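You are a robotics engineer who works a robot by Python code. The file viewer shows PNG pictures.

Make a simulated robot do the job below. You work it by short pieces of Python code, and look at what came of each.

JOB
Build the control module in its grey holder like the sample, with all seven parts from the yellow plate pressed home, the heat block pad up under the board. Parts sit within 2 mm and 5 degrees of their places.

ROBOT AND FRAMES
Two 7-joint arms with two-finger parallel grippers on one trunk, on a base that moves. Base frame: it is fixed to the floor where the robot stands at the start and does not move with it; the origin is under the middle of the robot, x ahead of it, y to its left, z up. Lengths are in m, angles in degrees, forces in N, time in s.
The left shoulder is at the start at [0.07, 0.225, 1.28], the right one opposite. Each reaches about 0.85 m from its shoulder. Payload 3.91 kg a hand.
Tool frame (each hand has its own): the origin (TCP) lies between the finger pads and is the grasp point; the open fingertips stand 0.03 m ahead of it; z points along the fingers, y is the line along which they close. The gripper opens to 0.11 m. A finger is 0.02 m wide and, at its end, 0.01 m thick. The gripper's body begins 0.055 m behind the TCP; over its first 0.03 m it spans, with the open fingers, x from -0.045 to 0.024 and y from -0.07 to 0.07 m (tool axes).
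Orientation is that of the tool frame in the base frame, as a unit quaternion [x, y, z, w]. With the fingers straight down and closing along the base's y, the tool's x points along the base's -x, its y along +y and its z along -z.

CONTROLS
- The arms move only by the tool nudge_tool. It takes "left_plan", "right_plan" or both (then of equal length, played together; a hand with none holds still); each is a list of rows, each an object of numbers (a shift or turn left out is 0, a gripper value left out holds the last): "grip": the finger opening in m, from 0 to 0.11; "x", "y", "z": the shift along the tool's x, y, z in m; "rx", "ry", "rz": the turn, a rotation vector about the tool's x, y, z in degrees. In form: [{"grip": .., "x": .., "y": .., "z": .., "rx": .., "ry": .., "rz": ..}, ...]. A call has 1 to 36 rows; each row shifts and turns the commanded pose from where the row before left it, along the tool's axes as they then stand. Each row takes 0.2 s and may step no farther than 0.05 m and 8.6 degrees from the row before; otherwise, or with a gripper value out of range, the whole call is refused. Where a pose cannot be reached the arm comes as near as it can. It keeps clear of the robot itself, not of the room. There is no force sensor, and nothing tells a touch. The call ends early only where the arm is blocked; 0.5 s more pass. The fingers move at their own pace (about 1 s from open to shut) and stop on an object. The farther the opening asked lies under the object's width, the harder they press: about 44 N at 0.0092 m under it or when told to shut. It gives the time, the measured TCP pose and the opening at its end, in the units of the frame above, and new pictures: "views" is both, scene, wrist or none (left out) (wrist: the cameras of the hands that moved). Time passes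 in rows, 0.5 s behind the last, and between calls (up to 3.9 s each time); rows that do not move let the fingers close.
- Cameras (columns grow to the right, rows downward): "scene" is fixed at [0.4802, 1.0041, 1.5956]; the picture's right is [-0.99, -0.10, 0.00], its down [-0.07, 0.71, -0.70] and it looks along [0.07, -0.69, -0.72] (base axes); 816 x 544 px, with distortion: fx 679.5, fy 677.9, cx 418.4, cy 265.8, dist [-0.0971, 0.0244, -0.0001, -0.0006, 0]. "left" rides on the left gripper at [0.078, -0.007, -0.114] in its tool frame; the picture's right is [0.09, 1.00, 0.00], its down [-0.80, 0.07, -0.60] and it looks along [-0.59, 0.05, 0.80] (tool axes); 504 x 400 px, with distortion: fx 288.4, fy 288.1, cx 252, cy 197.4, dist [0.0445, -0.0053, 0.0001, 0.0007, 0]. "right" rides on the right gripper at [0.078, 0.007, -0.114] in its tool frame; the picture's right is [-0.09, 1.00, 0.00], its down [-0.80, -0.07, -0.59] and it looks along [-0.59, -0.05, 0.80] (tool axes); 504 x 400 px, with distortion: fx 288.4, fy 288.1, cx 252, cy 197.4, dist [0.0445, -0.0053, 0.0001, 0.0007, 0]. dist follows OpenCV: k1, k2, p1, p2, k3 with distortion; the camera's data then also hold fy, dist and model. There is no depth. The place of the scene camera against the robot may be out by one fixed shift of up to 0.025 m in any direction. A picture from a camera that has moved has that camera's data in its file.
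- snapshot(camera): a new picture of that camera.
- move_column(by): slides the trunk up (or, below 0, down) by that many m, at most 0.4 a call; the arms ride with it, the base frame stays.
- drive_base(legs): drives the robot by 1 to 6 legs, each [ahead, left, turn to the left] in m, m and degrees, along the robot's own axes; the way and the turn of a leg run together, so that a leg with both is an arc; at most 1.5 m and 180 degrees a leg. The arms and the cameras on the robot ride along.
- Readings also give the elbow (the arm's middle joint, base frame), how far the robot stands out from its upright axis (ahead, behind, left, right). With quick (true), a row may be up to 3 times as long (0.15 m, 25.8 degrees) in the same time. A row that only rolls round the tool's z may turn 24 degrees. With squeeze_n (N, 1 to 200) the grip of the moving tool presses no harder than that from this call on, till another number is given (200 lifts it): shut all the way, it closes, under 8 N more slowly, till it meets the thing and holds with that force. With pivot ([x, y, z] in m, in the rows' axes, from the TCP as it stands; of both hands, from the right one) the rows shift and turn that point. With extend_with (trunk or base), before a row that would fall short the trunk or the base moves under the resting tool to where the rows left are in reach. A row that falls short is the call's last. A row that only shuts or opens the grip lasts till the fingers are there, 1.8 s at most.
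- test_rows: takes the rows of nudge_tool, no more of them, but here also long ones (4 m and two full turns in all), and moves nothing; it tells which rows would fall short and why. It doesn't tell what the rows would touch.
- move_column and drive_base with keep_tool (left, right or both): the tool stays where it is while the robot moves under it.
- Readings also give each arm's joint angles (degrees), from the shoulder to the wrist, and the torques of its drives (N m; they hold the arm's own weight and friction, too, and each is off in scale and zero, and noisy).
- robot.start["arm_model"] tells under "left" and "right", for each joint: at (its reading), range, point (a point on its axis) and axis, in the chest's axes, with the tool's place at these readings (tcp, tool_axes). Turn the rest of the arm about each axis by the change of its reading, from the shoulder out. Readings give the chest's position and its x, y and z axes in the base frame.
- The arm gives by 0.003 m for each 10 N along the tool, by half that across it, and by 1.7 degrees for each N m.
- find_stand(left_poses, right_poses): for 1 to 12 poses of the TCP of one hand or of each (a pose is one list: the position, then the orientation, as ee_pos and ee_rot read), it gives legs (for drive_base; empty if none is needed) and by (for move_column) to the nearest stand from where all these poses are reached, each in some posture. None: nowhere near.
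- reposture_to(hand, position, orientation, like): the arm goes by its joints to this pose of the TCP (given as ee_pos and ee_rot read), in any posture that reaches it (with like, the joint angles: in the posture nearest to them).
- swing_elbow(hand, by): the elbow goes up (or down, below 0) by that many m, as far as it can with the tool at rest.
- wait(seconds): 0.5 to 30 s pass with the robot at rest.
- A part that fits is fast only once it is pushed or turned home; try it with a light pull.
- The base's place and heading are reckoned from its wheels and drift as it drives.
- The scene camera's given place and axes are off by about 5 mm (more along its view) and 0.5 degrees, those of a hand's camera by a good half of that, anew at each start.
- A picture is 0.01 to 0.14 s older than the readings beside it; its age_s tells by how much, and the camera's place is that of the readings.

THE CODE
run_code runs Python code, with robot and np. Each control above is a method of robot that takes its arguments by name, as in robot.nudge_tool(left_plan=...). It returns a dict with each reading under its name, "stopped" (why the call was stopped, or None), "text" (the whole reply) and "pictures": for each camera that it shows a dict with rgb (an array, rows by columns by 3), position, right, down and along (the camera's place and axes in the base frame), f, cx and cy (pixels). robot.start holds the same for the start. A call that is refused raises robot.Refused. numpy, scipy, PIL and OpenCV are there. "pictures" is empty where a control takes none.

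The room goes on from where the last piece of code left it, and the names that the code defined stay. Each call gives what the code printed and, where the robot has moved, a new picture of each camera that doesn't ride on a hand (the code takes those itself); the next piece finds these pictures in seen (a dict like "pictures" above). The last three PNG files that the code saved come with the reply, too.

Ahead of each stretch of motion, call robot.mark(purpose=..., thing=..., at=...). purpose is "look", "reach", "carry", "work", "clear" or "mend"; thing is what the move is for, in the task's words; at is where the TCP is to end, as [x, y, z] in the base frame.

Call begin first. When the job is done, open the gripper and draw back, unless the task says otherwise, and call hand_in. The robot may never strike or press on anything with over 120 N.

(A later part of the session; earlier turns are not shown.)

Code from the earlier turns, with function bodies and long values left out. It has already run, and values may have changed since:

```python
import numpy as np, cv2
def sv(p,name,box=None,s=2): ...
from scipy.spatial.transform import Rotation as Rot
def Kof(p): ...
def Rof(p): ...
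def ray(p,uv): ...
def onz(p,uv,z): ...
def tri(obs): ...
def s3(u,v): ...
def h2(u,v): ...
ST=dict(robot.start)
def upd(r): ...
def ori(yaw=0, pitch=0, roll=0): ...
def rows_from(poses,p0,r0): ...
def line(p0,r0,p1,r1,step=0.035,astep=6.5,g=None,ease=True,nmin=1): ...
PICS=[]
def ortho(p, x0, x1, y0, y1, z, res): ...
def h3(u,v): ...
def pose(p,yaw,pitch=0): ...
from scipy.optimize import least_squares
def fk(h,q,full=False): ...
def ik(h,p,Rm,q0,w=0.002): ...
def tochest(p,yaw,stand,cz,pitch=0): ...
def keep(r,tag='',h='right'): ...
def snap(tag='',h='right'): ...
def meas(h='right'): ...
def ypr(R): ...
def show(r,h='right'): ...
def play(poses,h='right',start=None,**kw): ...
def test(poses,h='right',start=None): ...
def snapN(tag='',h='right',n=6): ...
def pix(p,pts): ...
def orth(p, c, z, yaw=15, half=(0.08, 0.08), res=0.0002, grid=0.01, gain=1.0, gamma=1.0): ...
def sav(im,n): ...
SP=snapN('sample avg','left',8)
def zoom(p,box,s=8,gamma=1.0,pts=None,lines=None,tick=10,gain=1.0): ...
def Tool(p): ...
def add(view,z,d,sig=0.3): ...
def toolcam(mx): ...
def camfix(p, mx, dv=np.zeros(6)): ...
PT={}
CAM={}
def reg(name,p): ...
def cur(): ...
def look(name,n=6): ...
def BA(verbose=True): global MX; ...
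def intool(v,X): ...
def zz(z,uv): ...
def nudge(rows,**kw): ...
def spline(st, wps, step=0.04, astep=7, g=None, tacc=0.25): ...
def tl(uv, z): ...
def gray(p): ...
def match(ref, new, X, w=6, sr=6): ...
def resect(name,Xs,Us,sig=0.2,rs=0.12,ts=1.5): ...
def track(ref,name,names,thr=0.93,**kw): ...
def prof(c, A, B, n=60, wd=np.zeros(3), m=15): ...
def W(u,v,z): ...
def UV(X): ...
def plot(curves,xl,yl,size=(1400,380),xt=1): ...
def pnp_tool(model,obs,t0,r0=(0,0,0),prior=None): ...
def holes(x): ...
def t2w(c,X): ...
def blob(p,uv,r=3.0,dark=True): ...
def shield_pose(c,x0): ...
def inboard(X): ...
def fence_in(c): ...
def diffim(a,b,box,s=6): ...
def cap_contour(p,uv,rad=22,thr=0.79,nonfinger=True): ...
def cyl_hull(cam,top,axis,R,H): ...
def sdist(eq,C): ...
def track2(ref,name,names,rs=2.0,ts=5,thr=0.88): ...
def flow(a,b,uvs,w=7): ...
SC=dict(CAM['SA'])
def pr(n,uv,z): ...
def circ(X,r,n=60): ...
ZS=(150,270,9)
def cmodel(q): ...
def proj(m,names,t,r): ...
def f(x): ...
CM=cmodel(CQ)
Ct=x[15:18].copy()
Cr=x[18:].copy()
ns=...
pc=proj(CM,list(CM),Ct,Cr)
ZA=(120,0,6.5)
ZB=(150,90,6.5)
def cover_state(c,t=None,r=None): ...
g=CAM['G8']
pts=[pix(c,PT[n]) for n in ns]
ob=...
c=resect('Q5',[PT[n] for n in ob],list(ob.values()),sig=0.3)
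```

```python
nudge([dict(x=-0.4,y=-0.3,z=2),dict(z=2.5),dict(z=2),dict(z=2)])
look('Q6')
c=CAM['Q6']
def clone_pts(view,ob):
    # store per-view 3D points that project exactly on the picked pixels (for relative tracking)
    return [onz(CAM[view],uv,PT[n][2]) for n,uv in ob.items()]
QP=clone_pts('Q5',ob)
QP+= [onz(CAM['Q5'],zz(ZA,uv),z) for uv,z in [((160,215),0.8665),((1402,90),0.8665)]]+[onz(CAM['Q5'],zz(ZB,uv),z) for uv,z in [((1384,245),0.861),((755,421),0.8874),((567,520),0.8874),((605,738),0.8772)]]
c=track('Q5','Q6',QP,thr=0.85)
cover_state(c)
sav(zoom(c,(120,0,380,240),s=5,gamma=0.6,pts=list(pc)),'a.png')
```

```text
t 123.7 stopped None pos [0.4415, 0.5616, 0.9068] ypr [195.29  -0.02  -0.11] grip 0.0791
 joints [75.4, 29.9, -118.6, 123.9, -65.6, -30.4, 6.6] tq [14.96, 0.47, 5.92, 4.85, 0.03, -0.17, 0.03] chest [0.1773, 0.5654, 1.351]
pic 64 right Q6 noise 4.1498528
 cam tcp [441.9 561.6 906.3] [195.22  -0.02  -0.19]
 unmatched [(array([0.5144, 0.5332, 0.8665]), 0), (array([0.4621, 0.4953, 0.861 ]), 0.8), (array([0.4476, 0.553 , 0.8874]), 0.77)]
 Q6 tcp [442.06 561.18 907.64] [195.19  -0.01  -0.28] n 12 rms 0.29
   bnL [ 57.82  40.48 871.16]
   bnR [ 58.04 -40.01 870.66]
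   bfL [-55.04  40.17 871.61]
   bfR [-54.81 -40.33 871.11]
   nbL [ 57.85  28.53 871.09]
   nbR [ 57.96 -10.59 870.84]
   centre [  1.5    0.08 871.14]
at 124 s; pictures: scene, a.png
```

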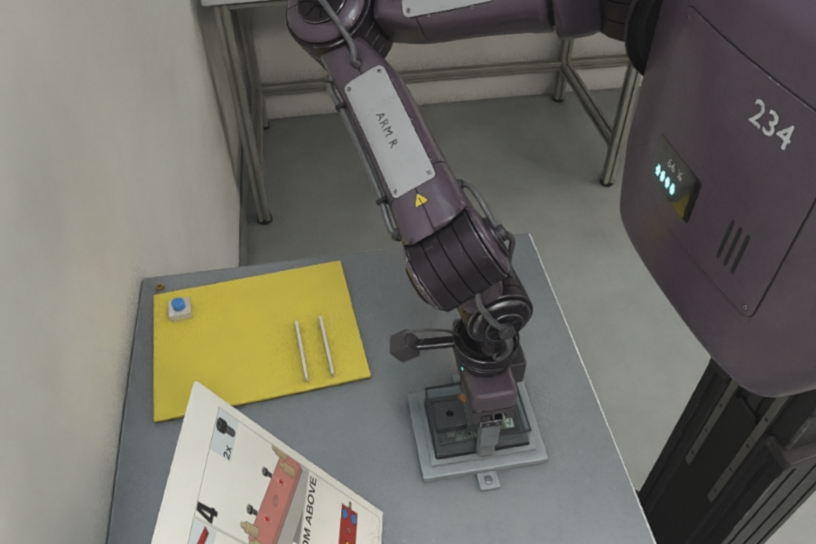

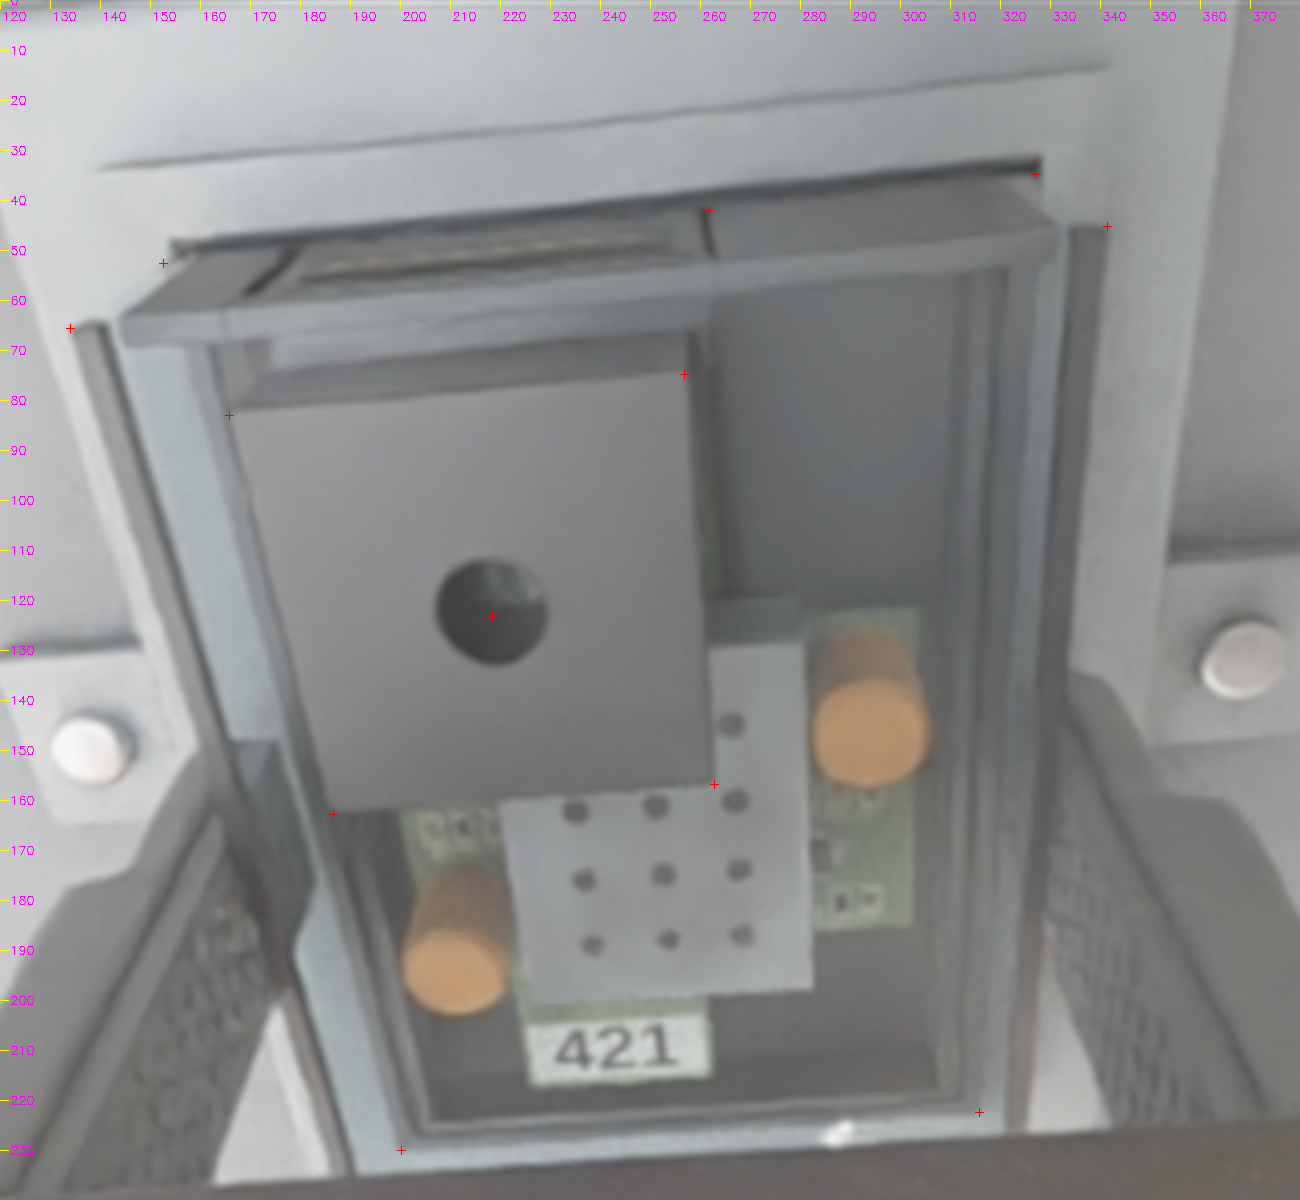

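```python
robot.mark(purpose='work',thing='cover (press home)',at=W(3.1,0,904).tolist())
nudge([dict(x=0.3,z=2),dict(z=2),dict(z=2)])
look('Q7')
QP=[onz(CAM['Q6'],zz((120,0,5),uv),z) for uv,z in [((731,724),0.8874),((736,801),0.8874),((738,869),0.8874),((741,935),0.8874),((584,880),0.8874),((592,944),0.8874),((667,939),0.8874),((615,1047),0.8772),((533,1086),0.8772),((711,1074),0.8772),((838,903),0.878),((1242,659),0.861),((91,750),0.861),((1043,155),0.8665),((170,241),0.8665),((104,168),0.8665),((1110,66),0.8665)]]
c=track('Q6','Q7',QP,thr=0.85)
cover_state(c)
sav(zoom(c,(120,0,380,240),s=5,gamma=0.6,pts=list(pc)),'a.png')
```

```text
t 124.5 stopped None pos [0.4412, 0.5614, 0.9057] ypr [195.17  -0.21   0.14] grip 0.0791
 joints [75.1, 29.7, -118.7, 123.4, -65.5, -30.6, 6.5] tq [13.26, -0.42, 5.82, 1.98, 1.0, -0.44, 0.05] chest [0.176, 0.5649, 1.3513]
pic 65 right Q7 noise 2.7841508
 cam tcp [441.2 562.6 904.3] [195.15  -0.15  -0.02]
 unmatched [(array([0.5146, 0.5325, 0.8665]), 0)]
 Q7 tcp [441.74 561.01 905.52] [195.19  -0.15  -0.13] n 16 rms 0.17
   bnL [ 57.55  40.31 869.07]
   bnR [ 57.78 -40.18 868.78]
   bfL [-55.3   39.99 869.24]
   bfR [-55.07 -40.51 868.95]
   nbL [ 57.58  28.36 869.02]
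   nbR [ 57.69 -10.76 868.88]
   centre [  1.24  -0.1  869.01]
at 125 s; pictures: scene, a.png
```

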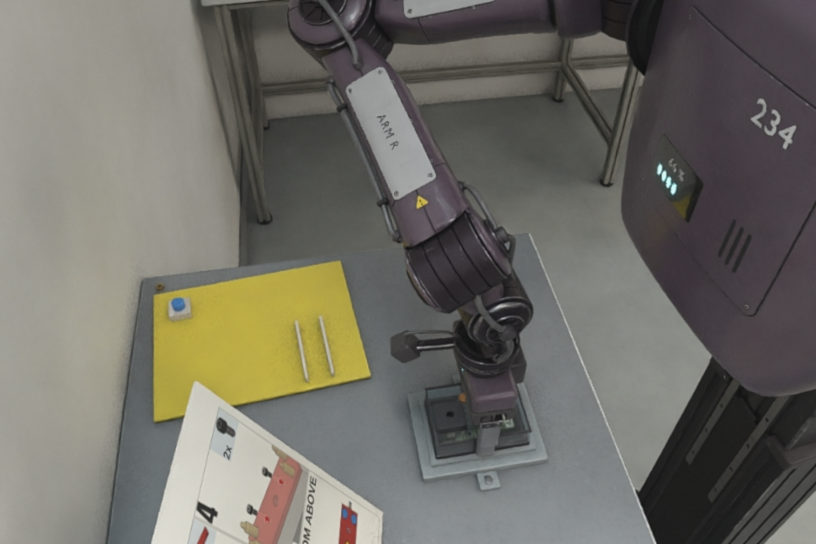

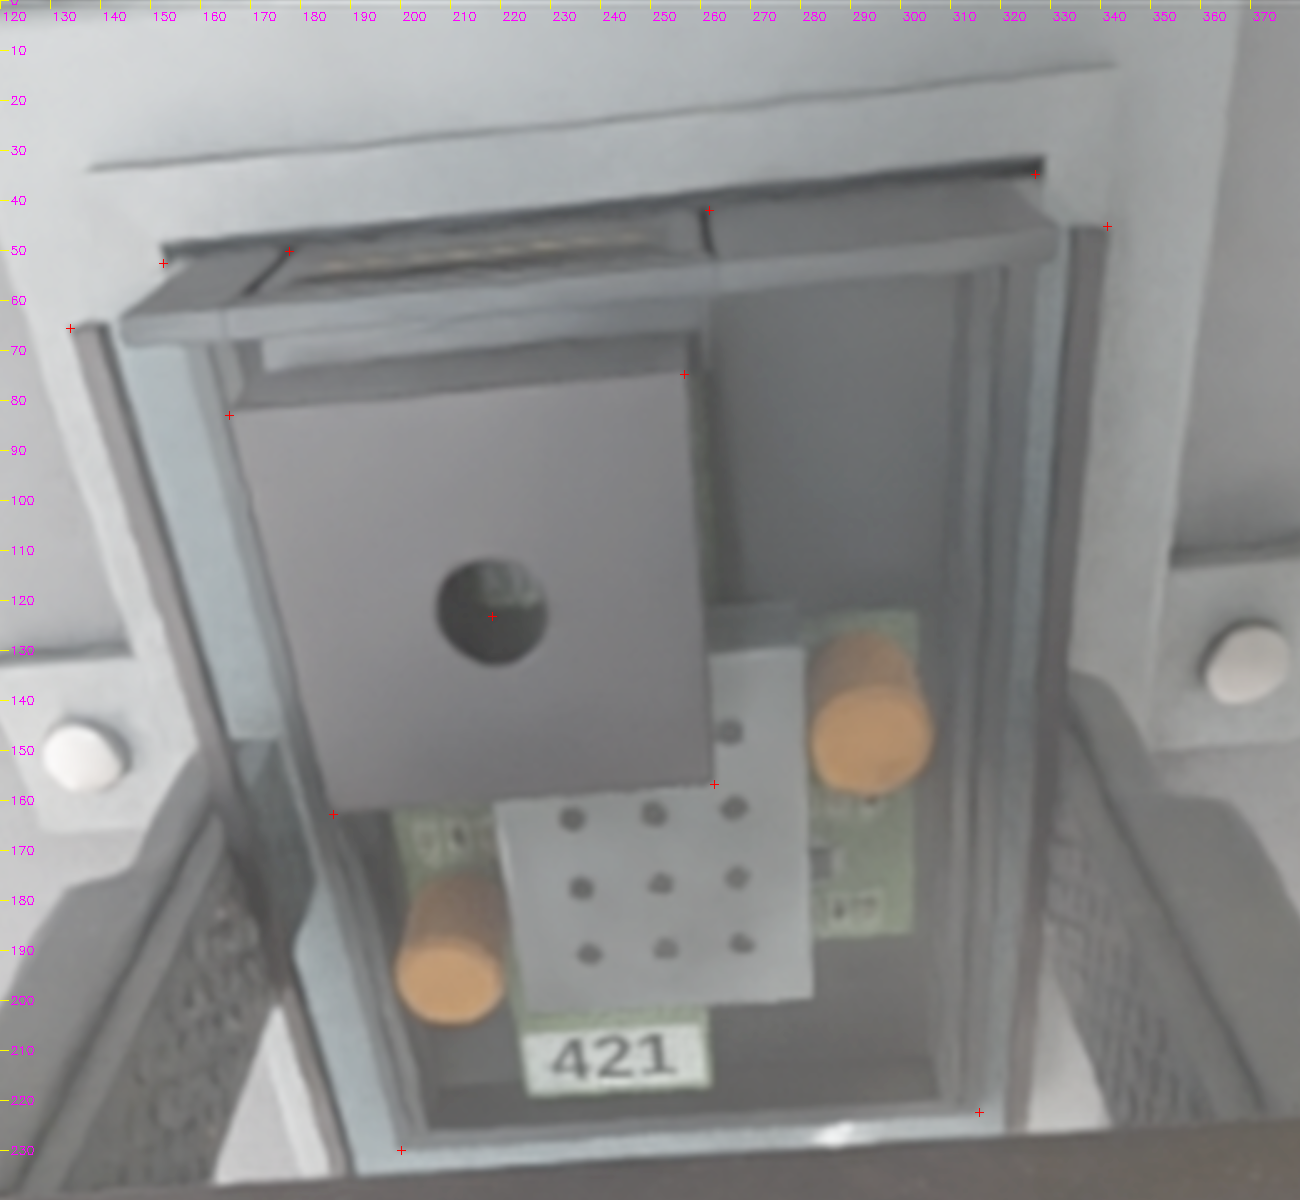

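```python
nudge([dict(z=2),dict(z=2),dict(z=1.5),dict(z=0)])
look('Q8')
c=track('Q6','Q8',QP,thr=0.85)
cover_state(c)
FC={'tnL':(136,66),'tnR':(339,47),'hole':(218,122),'sfR':(262,156),'snR':(256,75),'sh1':(268,175),'sh2':(236,177),'421':(243,211),'boltR':(369,132),'boltL':(136,151),'Opm':(328,32),'Opp':(153,49)}
flow('Q7','Q8',FC)
sav(zoom(c,(120,0,380,240),s=5,gamma=0.6,pts=list(pc)),'a.png')
```

```text
t 125.4 stopped None pos [0.4411, 0.5615, 0.9056] ypr [195.17  -0.23   0.03] grip 0.0791
 joints [76.2, 29.2, -119.5, 123.5, -64.9, -29.9, 6.9] tq [10.39, 0.51, 1.82, -1.54, 1.12, -0.48, -0.05] chest [0.1751, 0.5643, 1.3501]
pic 66 right Q8 noise 1.5039617
 cam tcp [441.1 562.7 904.2] [195.16  -0.17  -0.04]
 unmatched [(array([0.4621, 0.4948, 0.861 ]), 0.82), (array([0.5146, 0.5325, 0.8665]), 0)]
 Q8 tcp [441.76 561.03 905.5 ] [195.17  -0.15  -0.12] n 15 rms 0.24
   bnL [ 57.59  40.3  869.05]
   bnR [ 57.8  -40.2  868.77]
   bfL [-55.26  40.01 869.21]
   bfR [-55.05 -40.49 868.93]
   nbL [ 57.62  28.35 869.01]
   nbR [ 57.72 -10.78 868.87]
   centre [  1.27  -0.09 868.99]
       tnL [0.09 0.02]
       tnR [-0.08  0.25]
      hole [-0.28  0.14]
       sfR [-0.05 -0.03]
       snR [ 0.2 -0.3]
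       sh1 [-0.03 -0.01]
       sh2 [0.03 0.01]
       421 [0.   0.04]
     boltR [ 0.62 -0.22]
     boltL [0.41 0.08]
       Opm [ 0.05 -0.  ]
       Opp [0.29 0.01]
at 125 s; pictures: scene, a.png
```

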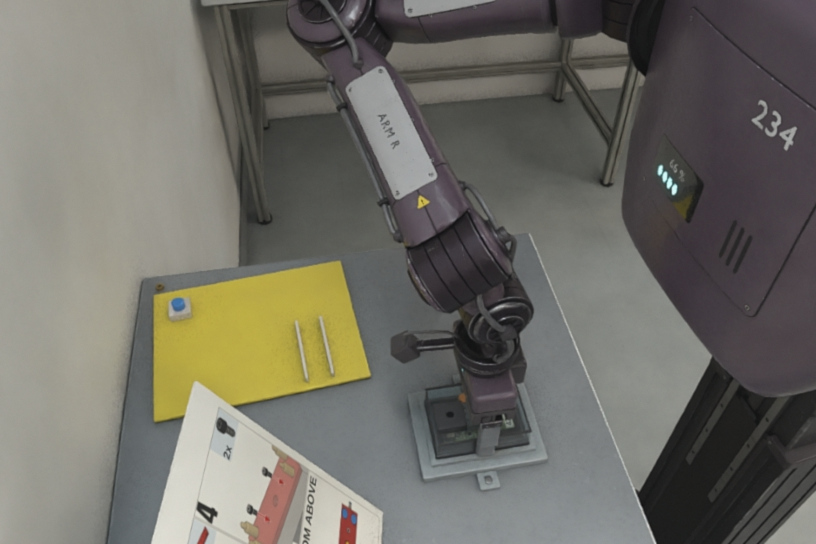

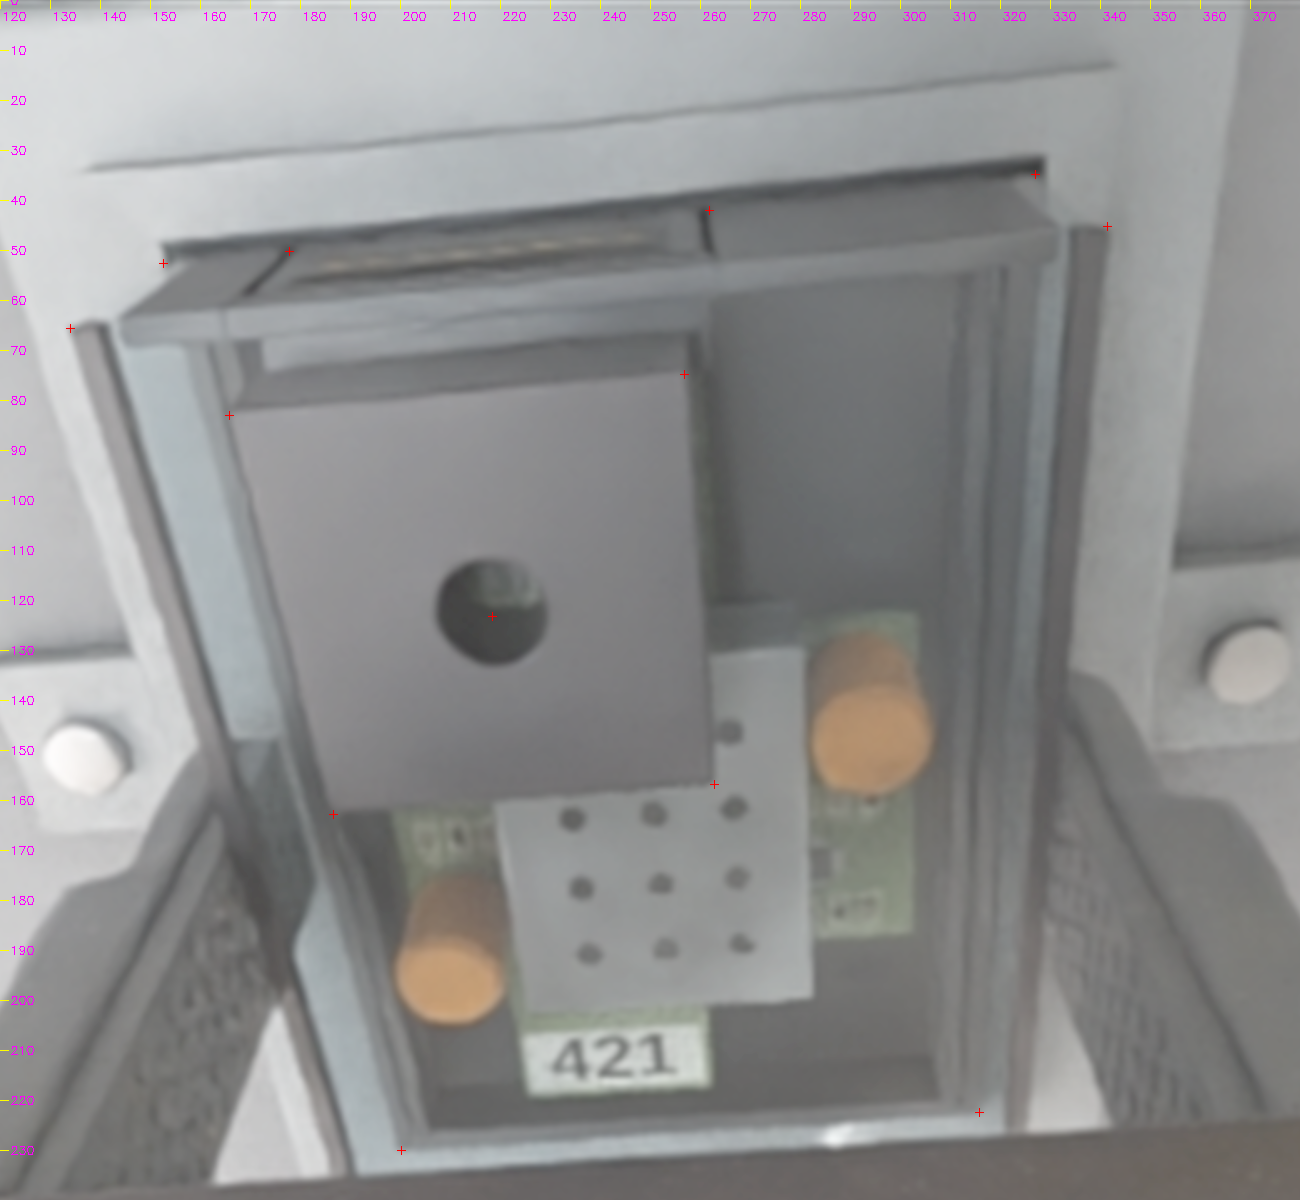

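```python
robot.mark(purpose='work',thing='cover (light pull)',at=W(2.3,0,908.5).tolist())
nudge([dict(z=-4),dict(z=-4),dict(z=-3),dict(z=-2),dict(z=0)])
look('Q9')
flow('Q8','Q9',FC)
sav(zoom(CAM['Q9'],(120,0,380,240),s=5,gamma=0.6,pts=list(pc)),'a.png')
```

```text
t 126.5 stopped None pos [0.4423, 0.5607, 0.9082] ypr [195.29   0.1   -0.13] grip 0.0791
 joints [76.5, 29.6, -119.3, 124.3, -65.2, -29.6, 7.3] tq [17.05, -0.05, 6.91, 4.27, -0.22, -0.44, 0.09] chest [0.1775, 0.5655, 1.3486]
pic 67 right Q9 noise 3.1755526
 cam tcp [441.2 561.1 907.9] [195.21   0.14  -0.16]
       tnL [0.   0.09]
       tnR [-0.05 -0.48]
      hole [ 0.44 -0.21]
       sfR [0.1  0.09]
       snR [-0.18  0.28]
       sh1 [0.14 0.05]
       sh2 [-0.05 -0.04]
       421 [-0.01  0.01]
     boltR [-1.56 -1.48]
     boltL [ 1.1  -1.79]
       Opm [-0.91 -0.37]
       Opp [ 0.66 -0.76]
at 127 s; pictures: scene, a.png
```

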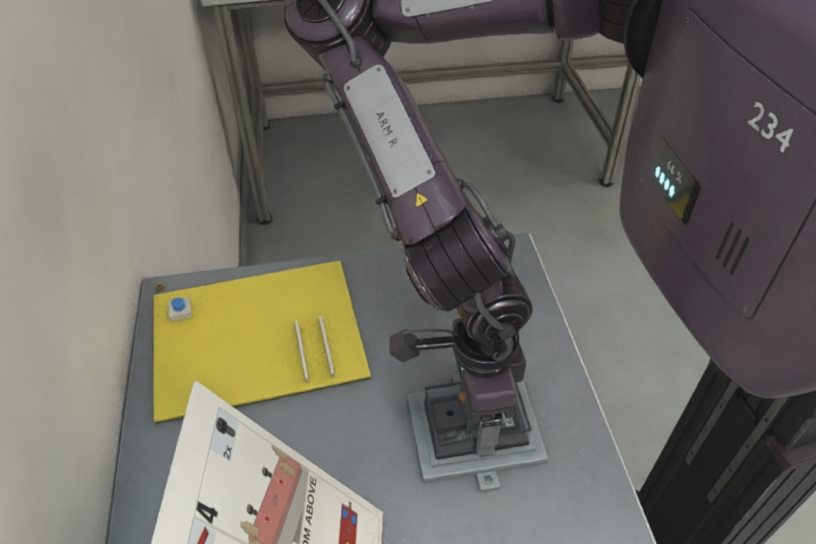

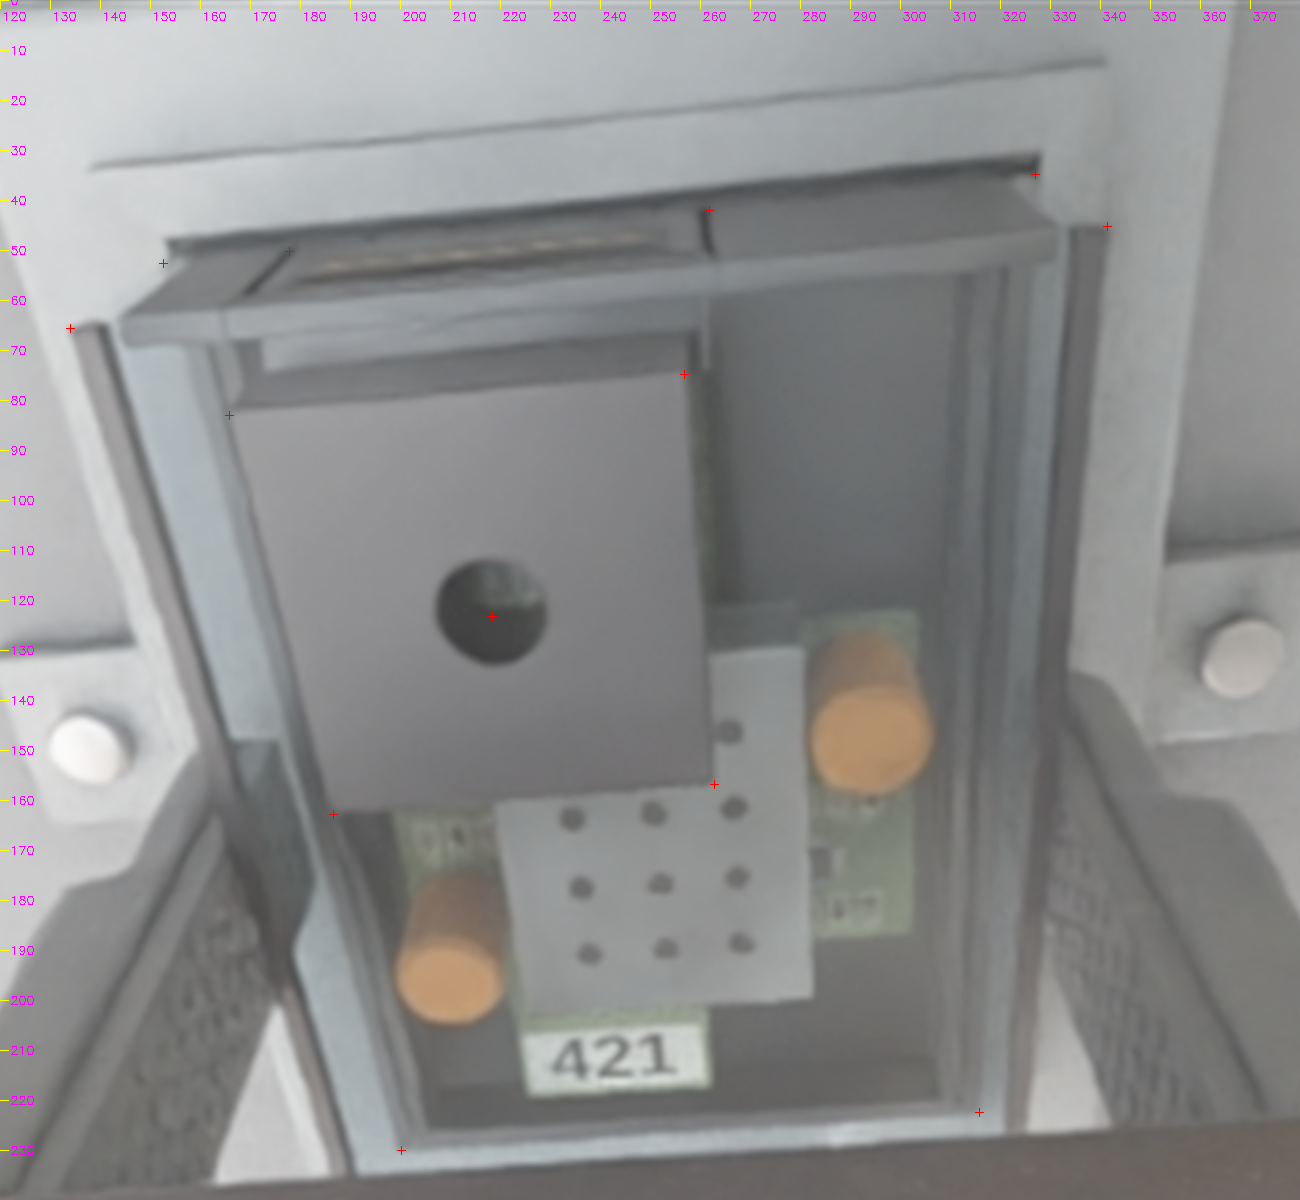

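```python
S=snapN(h='scene',n=12);SC['rgb']=S['rgb']
sav(zoom(SC,(135,270,205,335),s=16,gamma=0.9),'a.png')
q=CAM['Q1']
e1=onz(q,(1255/3,555/3),0.852)*1e3;e2=onz(q,(1465/3,5/3),0.852)*1e3
print('table back edge',e1,e2,np.degrees(np.arctan2(*(e2-e1)[1::-1])))
for uv in [(143,279),(108,540)]: print(onz(SC,uv,0.852)*1e3)
Zq=(190,130,8)
for a,b in [((1132,252),(365,385)),((1122,507),(352,240)),((1115,203),(380,425))]:
    X,e=tri([(q,zz(Zq,a)),(SC,zz(ZS,b))]);print(np.round(X*1e3,1),np.round(np.array(e)*1e3,1))
for uv in [(239,265),(241,240)]: print('wall foot',onz(SC,uv,0.0)*1e3)
```

```text
table back edge [932.6895 415.0565 852.    ] [897.6714 538.2345 852.    ] 105.86988728211658
[947.7632 358.7273 852.    ]
[841.7437 748.0127 852.    ]
[847.9 424.1 862.7] [0. 0.]
[857.8 397.3 865.7] [0.4 0.4]
[847.8 424.4 853.3] [0.2 0.2]
wall foot [1198.8306 -469.0798   -0.    ]
wall foot [1224.9409 -585.0543    0.    ]
at 127 s; pictures: a.png
```

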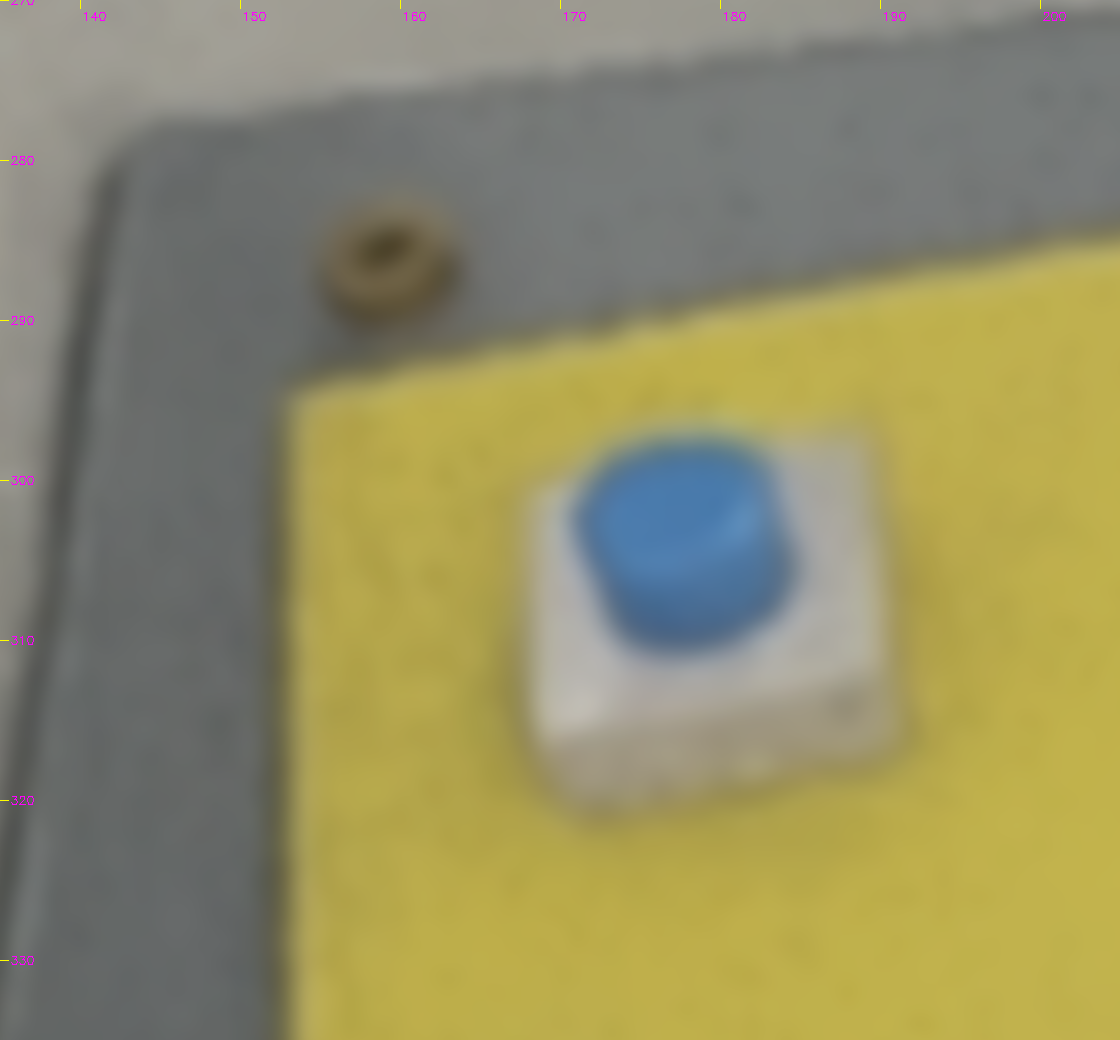

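```python
am=robot.start['arm_model']['right']
print(am if not isinstance(am,dict) else {k:v for k,v in am.items()})
print({k:v for k,v in ST.items() if 'right' in k or 'chest' in k})
Zb=(135,270,16)
for z in [876,878,880]: print(z,onz(SC,zz(Zb,(672,497)),z*1e-3)*1e3)
for z in [864,866,868]: print(z,onz(SC,zz(Zb,(700,590)),z*1e-3)*1e3)
```

```text
{'at': [152.99, 16.27, -108.26, 122.38, -53.47, 50.48, -156.71], 'range': [[-66.0, 170.0], [-23.0, 147.0], [-147.0, 147.0], [2.0, 144.0], [-84.0, 84.0], [-115.0, 115.0], [-172.0, 172.0]], 'point': [[0.0662, -0.1574, 0.0001], [0.0662, -0.2274, 0.0], [0.1053, -0.2528, 0.077], [0.2043, -0.2937, 0.2587], [0.2459, -0.0263, 0.1671], [0.2993, -0.0033, 0.1197], [0.2996, -0.0032, 0.0647]], 'axis': [[0.0, -1.0, -0.0019], [0.8923, 0.0009, -0.4515], [0.4334, -0.2818, 0.856], [-0.8077, 0.2998, 0.5076], [0.58, 0.2501, 0.7752], [-0.396, 0.9182, 0.0001], [0.0055, 0.0025, -1.0]], 'slides': [False, False, False, False, False, False, False], 'tcp': [0.3004, -0.0028, -0.0703], 'tool_axes': [[-1.0, -0.0007, -0.0055], [-0.0007, 1.0, 0.0025], [0.0055, 0.0025, -1.0]]}
{'right_ee_pos': [0.4423, 0.5607, 0.9082], 'right_ee_rot': [0.991, 0.133, -0.001, -0.001], 'right_grip_width': 0.0791, 'right_joint angles': [76.5, 29.6, -119.3, 124.3, -65.2, -29.6, 7.3], 'right_joint torques': [17.05, -0.05, 6.91, 4.27, -0.22, -0.44, 0.09], 'right_elbow': [0.6111, 0.3503, 1.2756], 'chest position': [0.1775, 0.5655, 1.3486], 'chest axes': [[0.9313, 0.3643, -0.0032], [-0.3643, 0.9313, -0.0013], [0.0024, 0.0024, 1.0]], "right joints allow a turn about the tool's z of": [170.0, -190.0]}
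876 [867.3902 415.5814 876.    ]
878 [866.2858 417.2072 878.    ]
880 [865.1814 418.8329 880.    ]
864 [867.769  416.1879 864.    ]
866 [866.6817 417.7853 866.    ]
868 [865.5945 419.3827 868.    ]
at 127 s; pictures: none, as the robot has not moved
```

```python
sav(zoom(SC,(170,0,330,290),s=4,gamma=0.7),'a.png')
nrm=np.array([np.cos(np.radians(15.1)),np.sin(np.radians(15.1)),0])
print('button',nrm@[866.6,415.5,0],'table edge',nrm@e1,nrm@e2)
for uv,z in [((247,262),0),((239,265),0),((239,265),0.08),((239,265),0.1),((249,240),0)]: print(uv,z,nrm@onz(SC,uv,z)*1e3)
```

```text
button 944.9182052609569 table edge 1008.6103266827382 1006.8896419620754
(247, 262) 0 1009.2104088842267
(239, 265) 0 1035.240695869652
(239, 265) 0.08 1019.1660772966577
(239, 265) 0.1 1015.1474226534087
(249, 240) 0 1003.1642783656387
at 127 s; pictures: a.png
```

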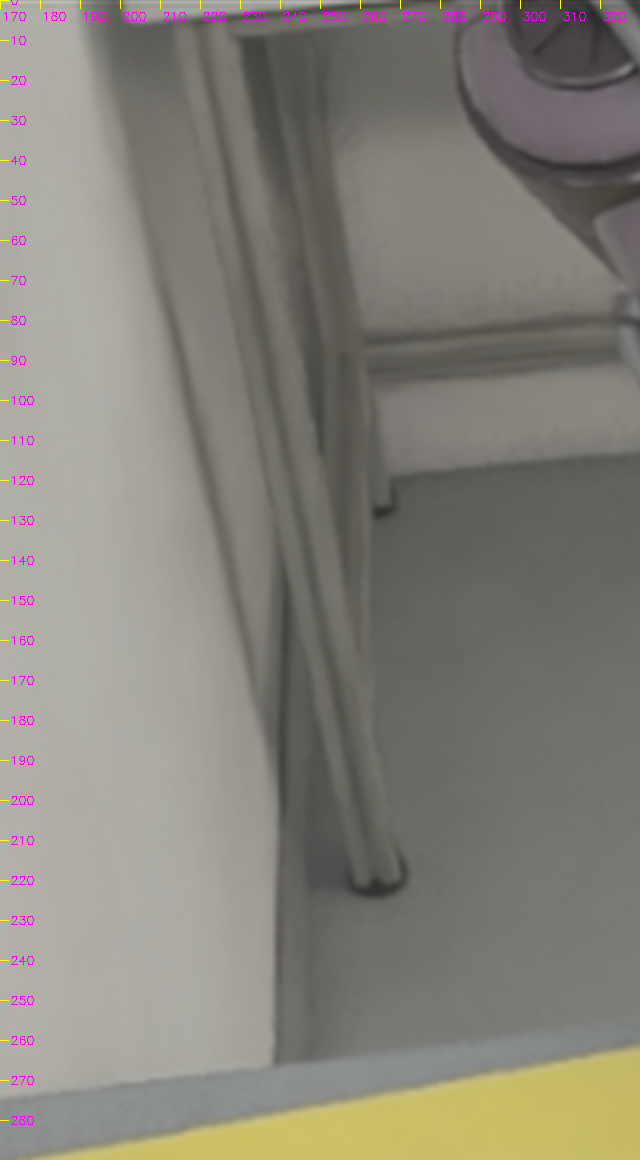

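```python
SP2=snapN('sample','left',10)
sav(zoom(SP2,(165,30,385,220),s=7,gamma=0.7),'a.png')
sav(zoom(SP2,(200,140,285,220),s=14,gamma=0.7),'b.png')
PICS.pop()
```

```text
pic 68 left sample noise 1.7774017
at 127 s; pictures: a.png, b.png
```

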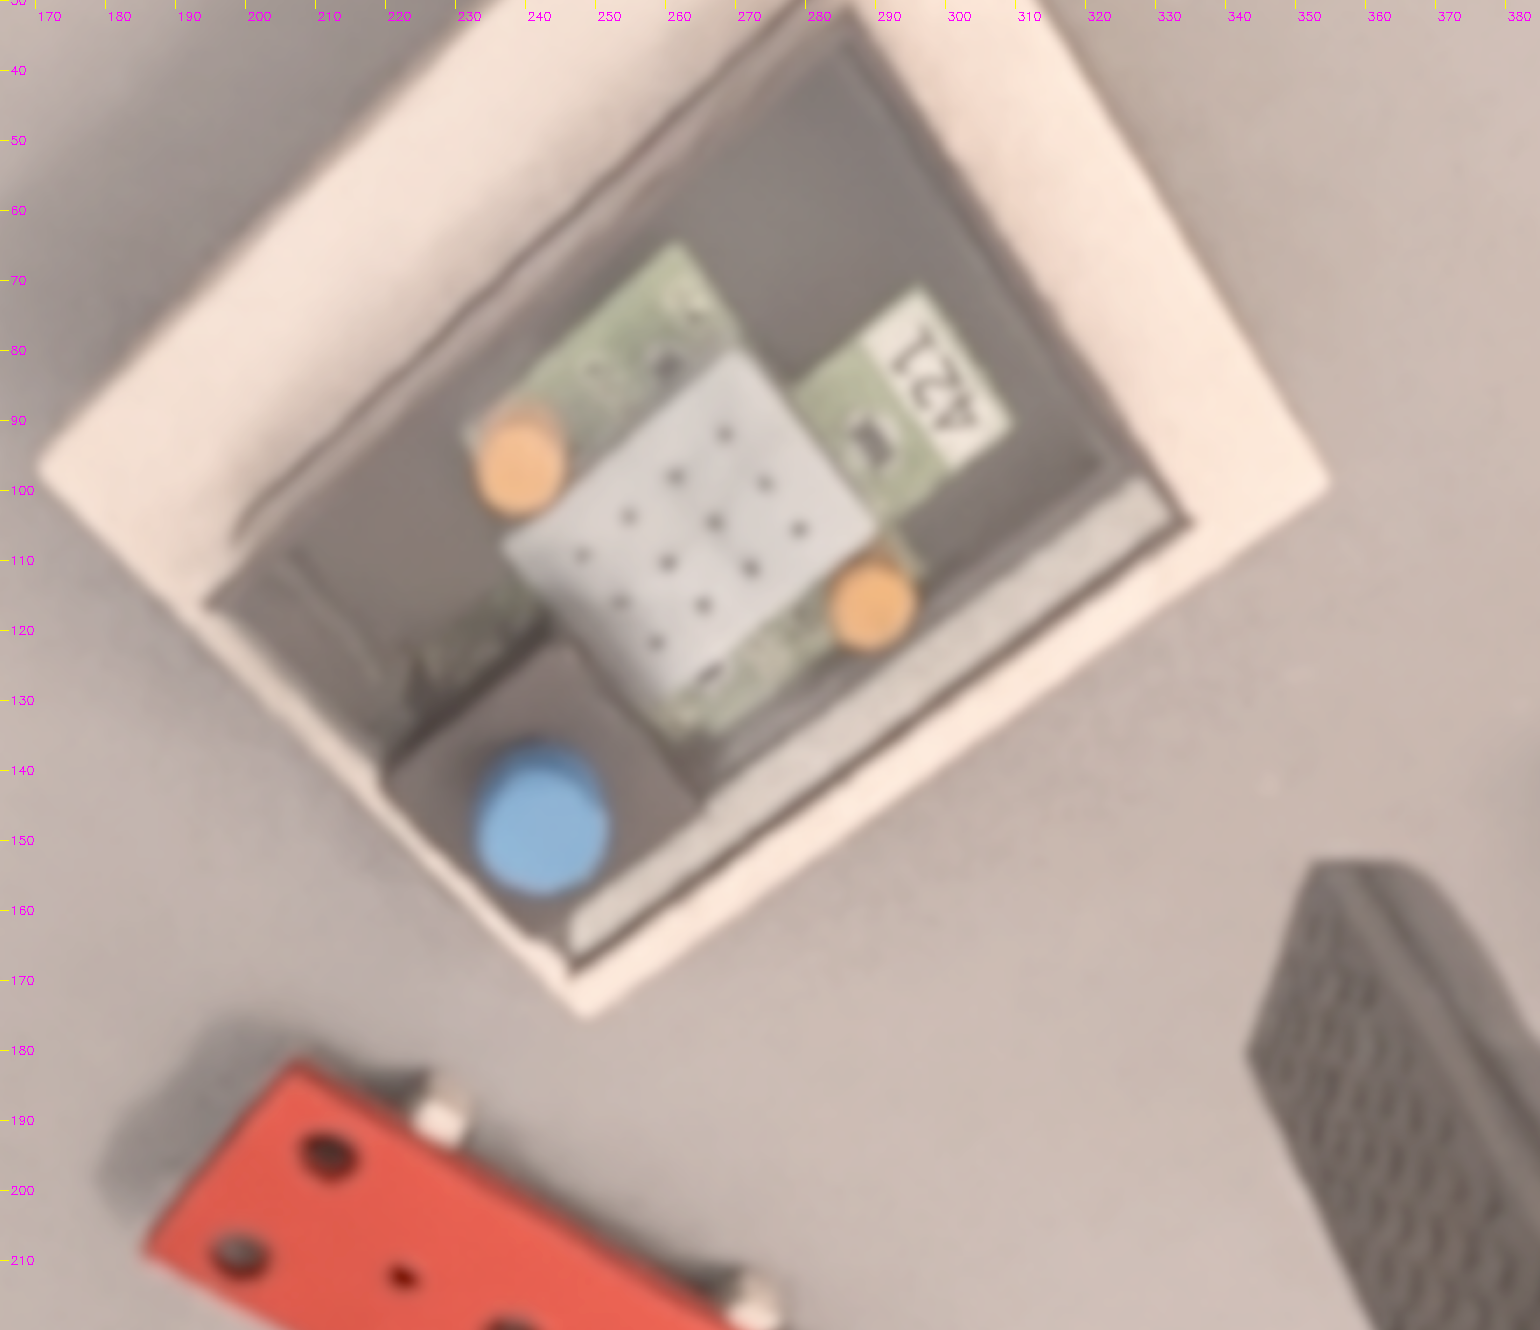

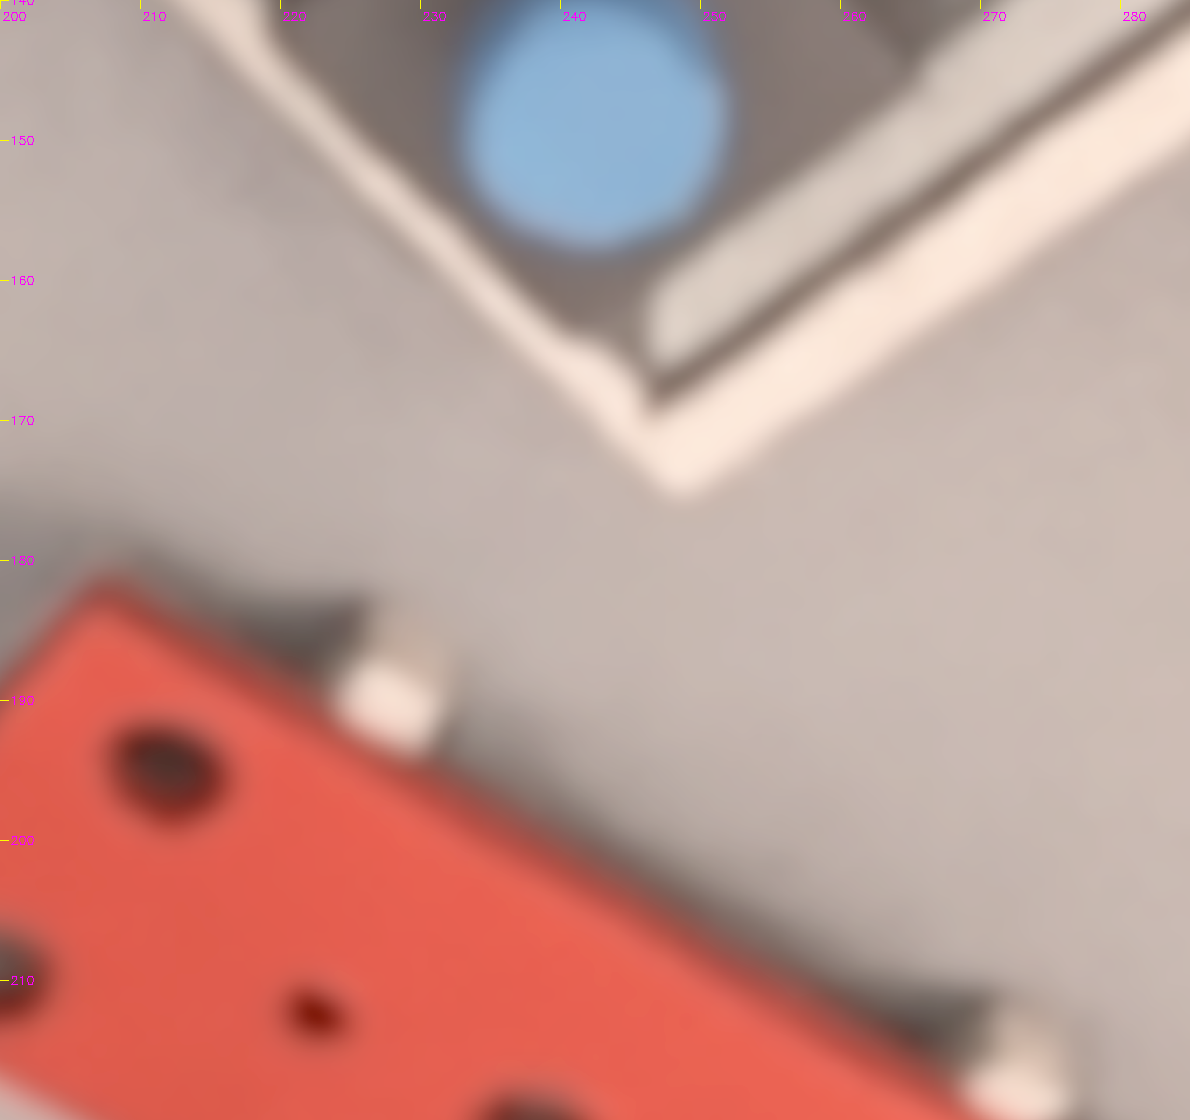

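```python
Z2=(165,30,7)
o2={'n12':(799,529),'n14':(725,433),'n13':(657,643),'n15':(583,555),'n1':(1015,426),'n2':(918,286),'n3':(677,240),'capA':(872,604),'capB':(519,468),
'tfL':(1196,523),'tnL':(572,975),'tnR':(201,604),'sfR':(560,638),'sfL':(712,815),'snR':(380,775),'btn':(543,831)}
o2={k:zz(Z2,v) for k,v in o2.items()}
o1={'n12':(574,274),'n14':(548,243),'n13':(523,313),'n15':(496,284),'n1':(650,237),'n2':(616,190),'n3':(531,175),'capA':(598,298),'capB':(475,251),
'tfL':(716,275),'tnL':(496,421),'tnR':(361,298),'tfR':(583,80),'sfL':(540,371),'snR':(426,362),'btn':(482,378)}
o1={k:np.array(v)/2-0.25 for k,v in o1.items()}
def smodel(zc,zb):
    m={n:np.array(UV(PT[n])) for n in ['n12','n13','n14','n15','n1','n2','n3']}
    m['capA']=np.r_[UV(PT['pinA'])[:2],888.5];m['capB']=np.r_[UV(PT['pinB'])[:2],888.5]
    for n,v in CM.items(): m[n]=np.array([1.8+v[0],-v[1],zc-v[2]])
    m['btn']=np.r_[m['hole'][:2],zb]
    return m
def f(x):
    m=smodel(x[0],x[1]);res=[]
    for p,o,k in [(SP,o1,2),(SP2,o2,8)]:
        X=Rot.from_euler('xyz',x[k+3:k+6],degrees=True).apply(np.array([m[n]-[0,0,877] for n in o]))+x[k:k+3]
        res.append(((np.array(pix(p,X*1e-3)).T-np.array(list(o.values())))/0.4).ravel())
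        res.append(x[k+3:k+5]/0.5)
    return np.concatenate(res)
s=least_squares(f,[869,920,398,1186,875,0,0,15,398,1186,875,0,0,15],loss='soft_l1')
sd=np.sqrt(np.diag(np.linalg.inv(s.jac.T@s.jac)));print(np.round(s.x,1),np.round(sd,1),np.round(np.sqrt((s.fun**2).mean()),2))
```

```text
[ 865.9  914.2  396.6 1186.6  902.7    1.3   -0.3   16.1  397.5 1184.9  903.1   -0.8   -0.1   15.5] [0.7 0.9 0.2 0.5 1.  0.7 0.5 0.3 0.2 0.5 1.2 0.7 0.4 0.3] 2.92
at 127 s; pictures: none, as the robot has not moved
```

```python
x=s.x
def sproj(x,p,k,names):
    m=smodel(x[0],x[1]);X=Rot.from_euler('xyz',x[k+3:k+6],degrees=True).apply(np.array([m[n]-[0,0,877] for n in names]))+x[k:k+3]
    return np.array(pix(p,X*1e-3)).T
for p,o,k in [(SP,o1,2),(SP2,o2,8)]:
    print({n:np.round(e,1).tolist() for n,e in zip(o,sproj(x,p,k,list(o))-np.array(list(o.values())))})
    print(p['position'],p['tcp'])
alln=list(smodel(0,0))
sav(zoom(SP,(170,30,370,220),s=7,gamma=0.7,pts=sproj(x,SP,2,alln)),'a.png')
sav(zoom(SP2,(175,15,345,180),s=8,gamma=0.7,pts=sproj(x,SP2,8,alln)),'b.png')
```

```text
{'n12': [-0.5, -1.2], 'n14': [-0.6, -1.7], 'n13': [-0.6, -1.6], 'n15': [-0.3, -1.8], 'n1': [0.3, 0.4], 'n2': [0.1, 0.5], 'n3': [-0.6, 0.8], 'capA': [0.9, 0.1], 'capB': [-0.3, 1.2], 'tfL': [1.8, -3.3], 'tnL': [-0.1, -0.2], 'tnR': [0.3, -0.0], 'tfR': [6.1, 3.3], 'sfL': [0.7, -0.3], 'snR': [-0.9, 0.2], 'btn': [0.0, 0.3]}
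[0.3682 1.0921 1.125 ] [0.4015 1.1629 1.0114]
{'n12': [-0.1, -0.4], 'n14': [-0.0, -0.2], 'n13': [-0.5, -0.4], 'n15': [-0.5, -0.4], 'n1': [0.1, 0.8], 'n2': [0.1, 1.1], 'n3': [0.1, 1.5], 'capA': [0.2, 0.1], 'capB': [0.4, 0.3], 'tfL': [1.0, -1.1], 'tnL': [0.7, 0.2], 'tnR': [0.0, -0.5], 'sfR': [-0.5, 0.4], 'sfL': [-0.4, -0.6], 'snR': [-0.1, 1.6], 'btn': [0.1, -0.5]}
[0.3684 1.0909 1.1949] [0.4021 1.1634 1.0815]
at 127 s; pictures: a.png, b.png
```

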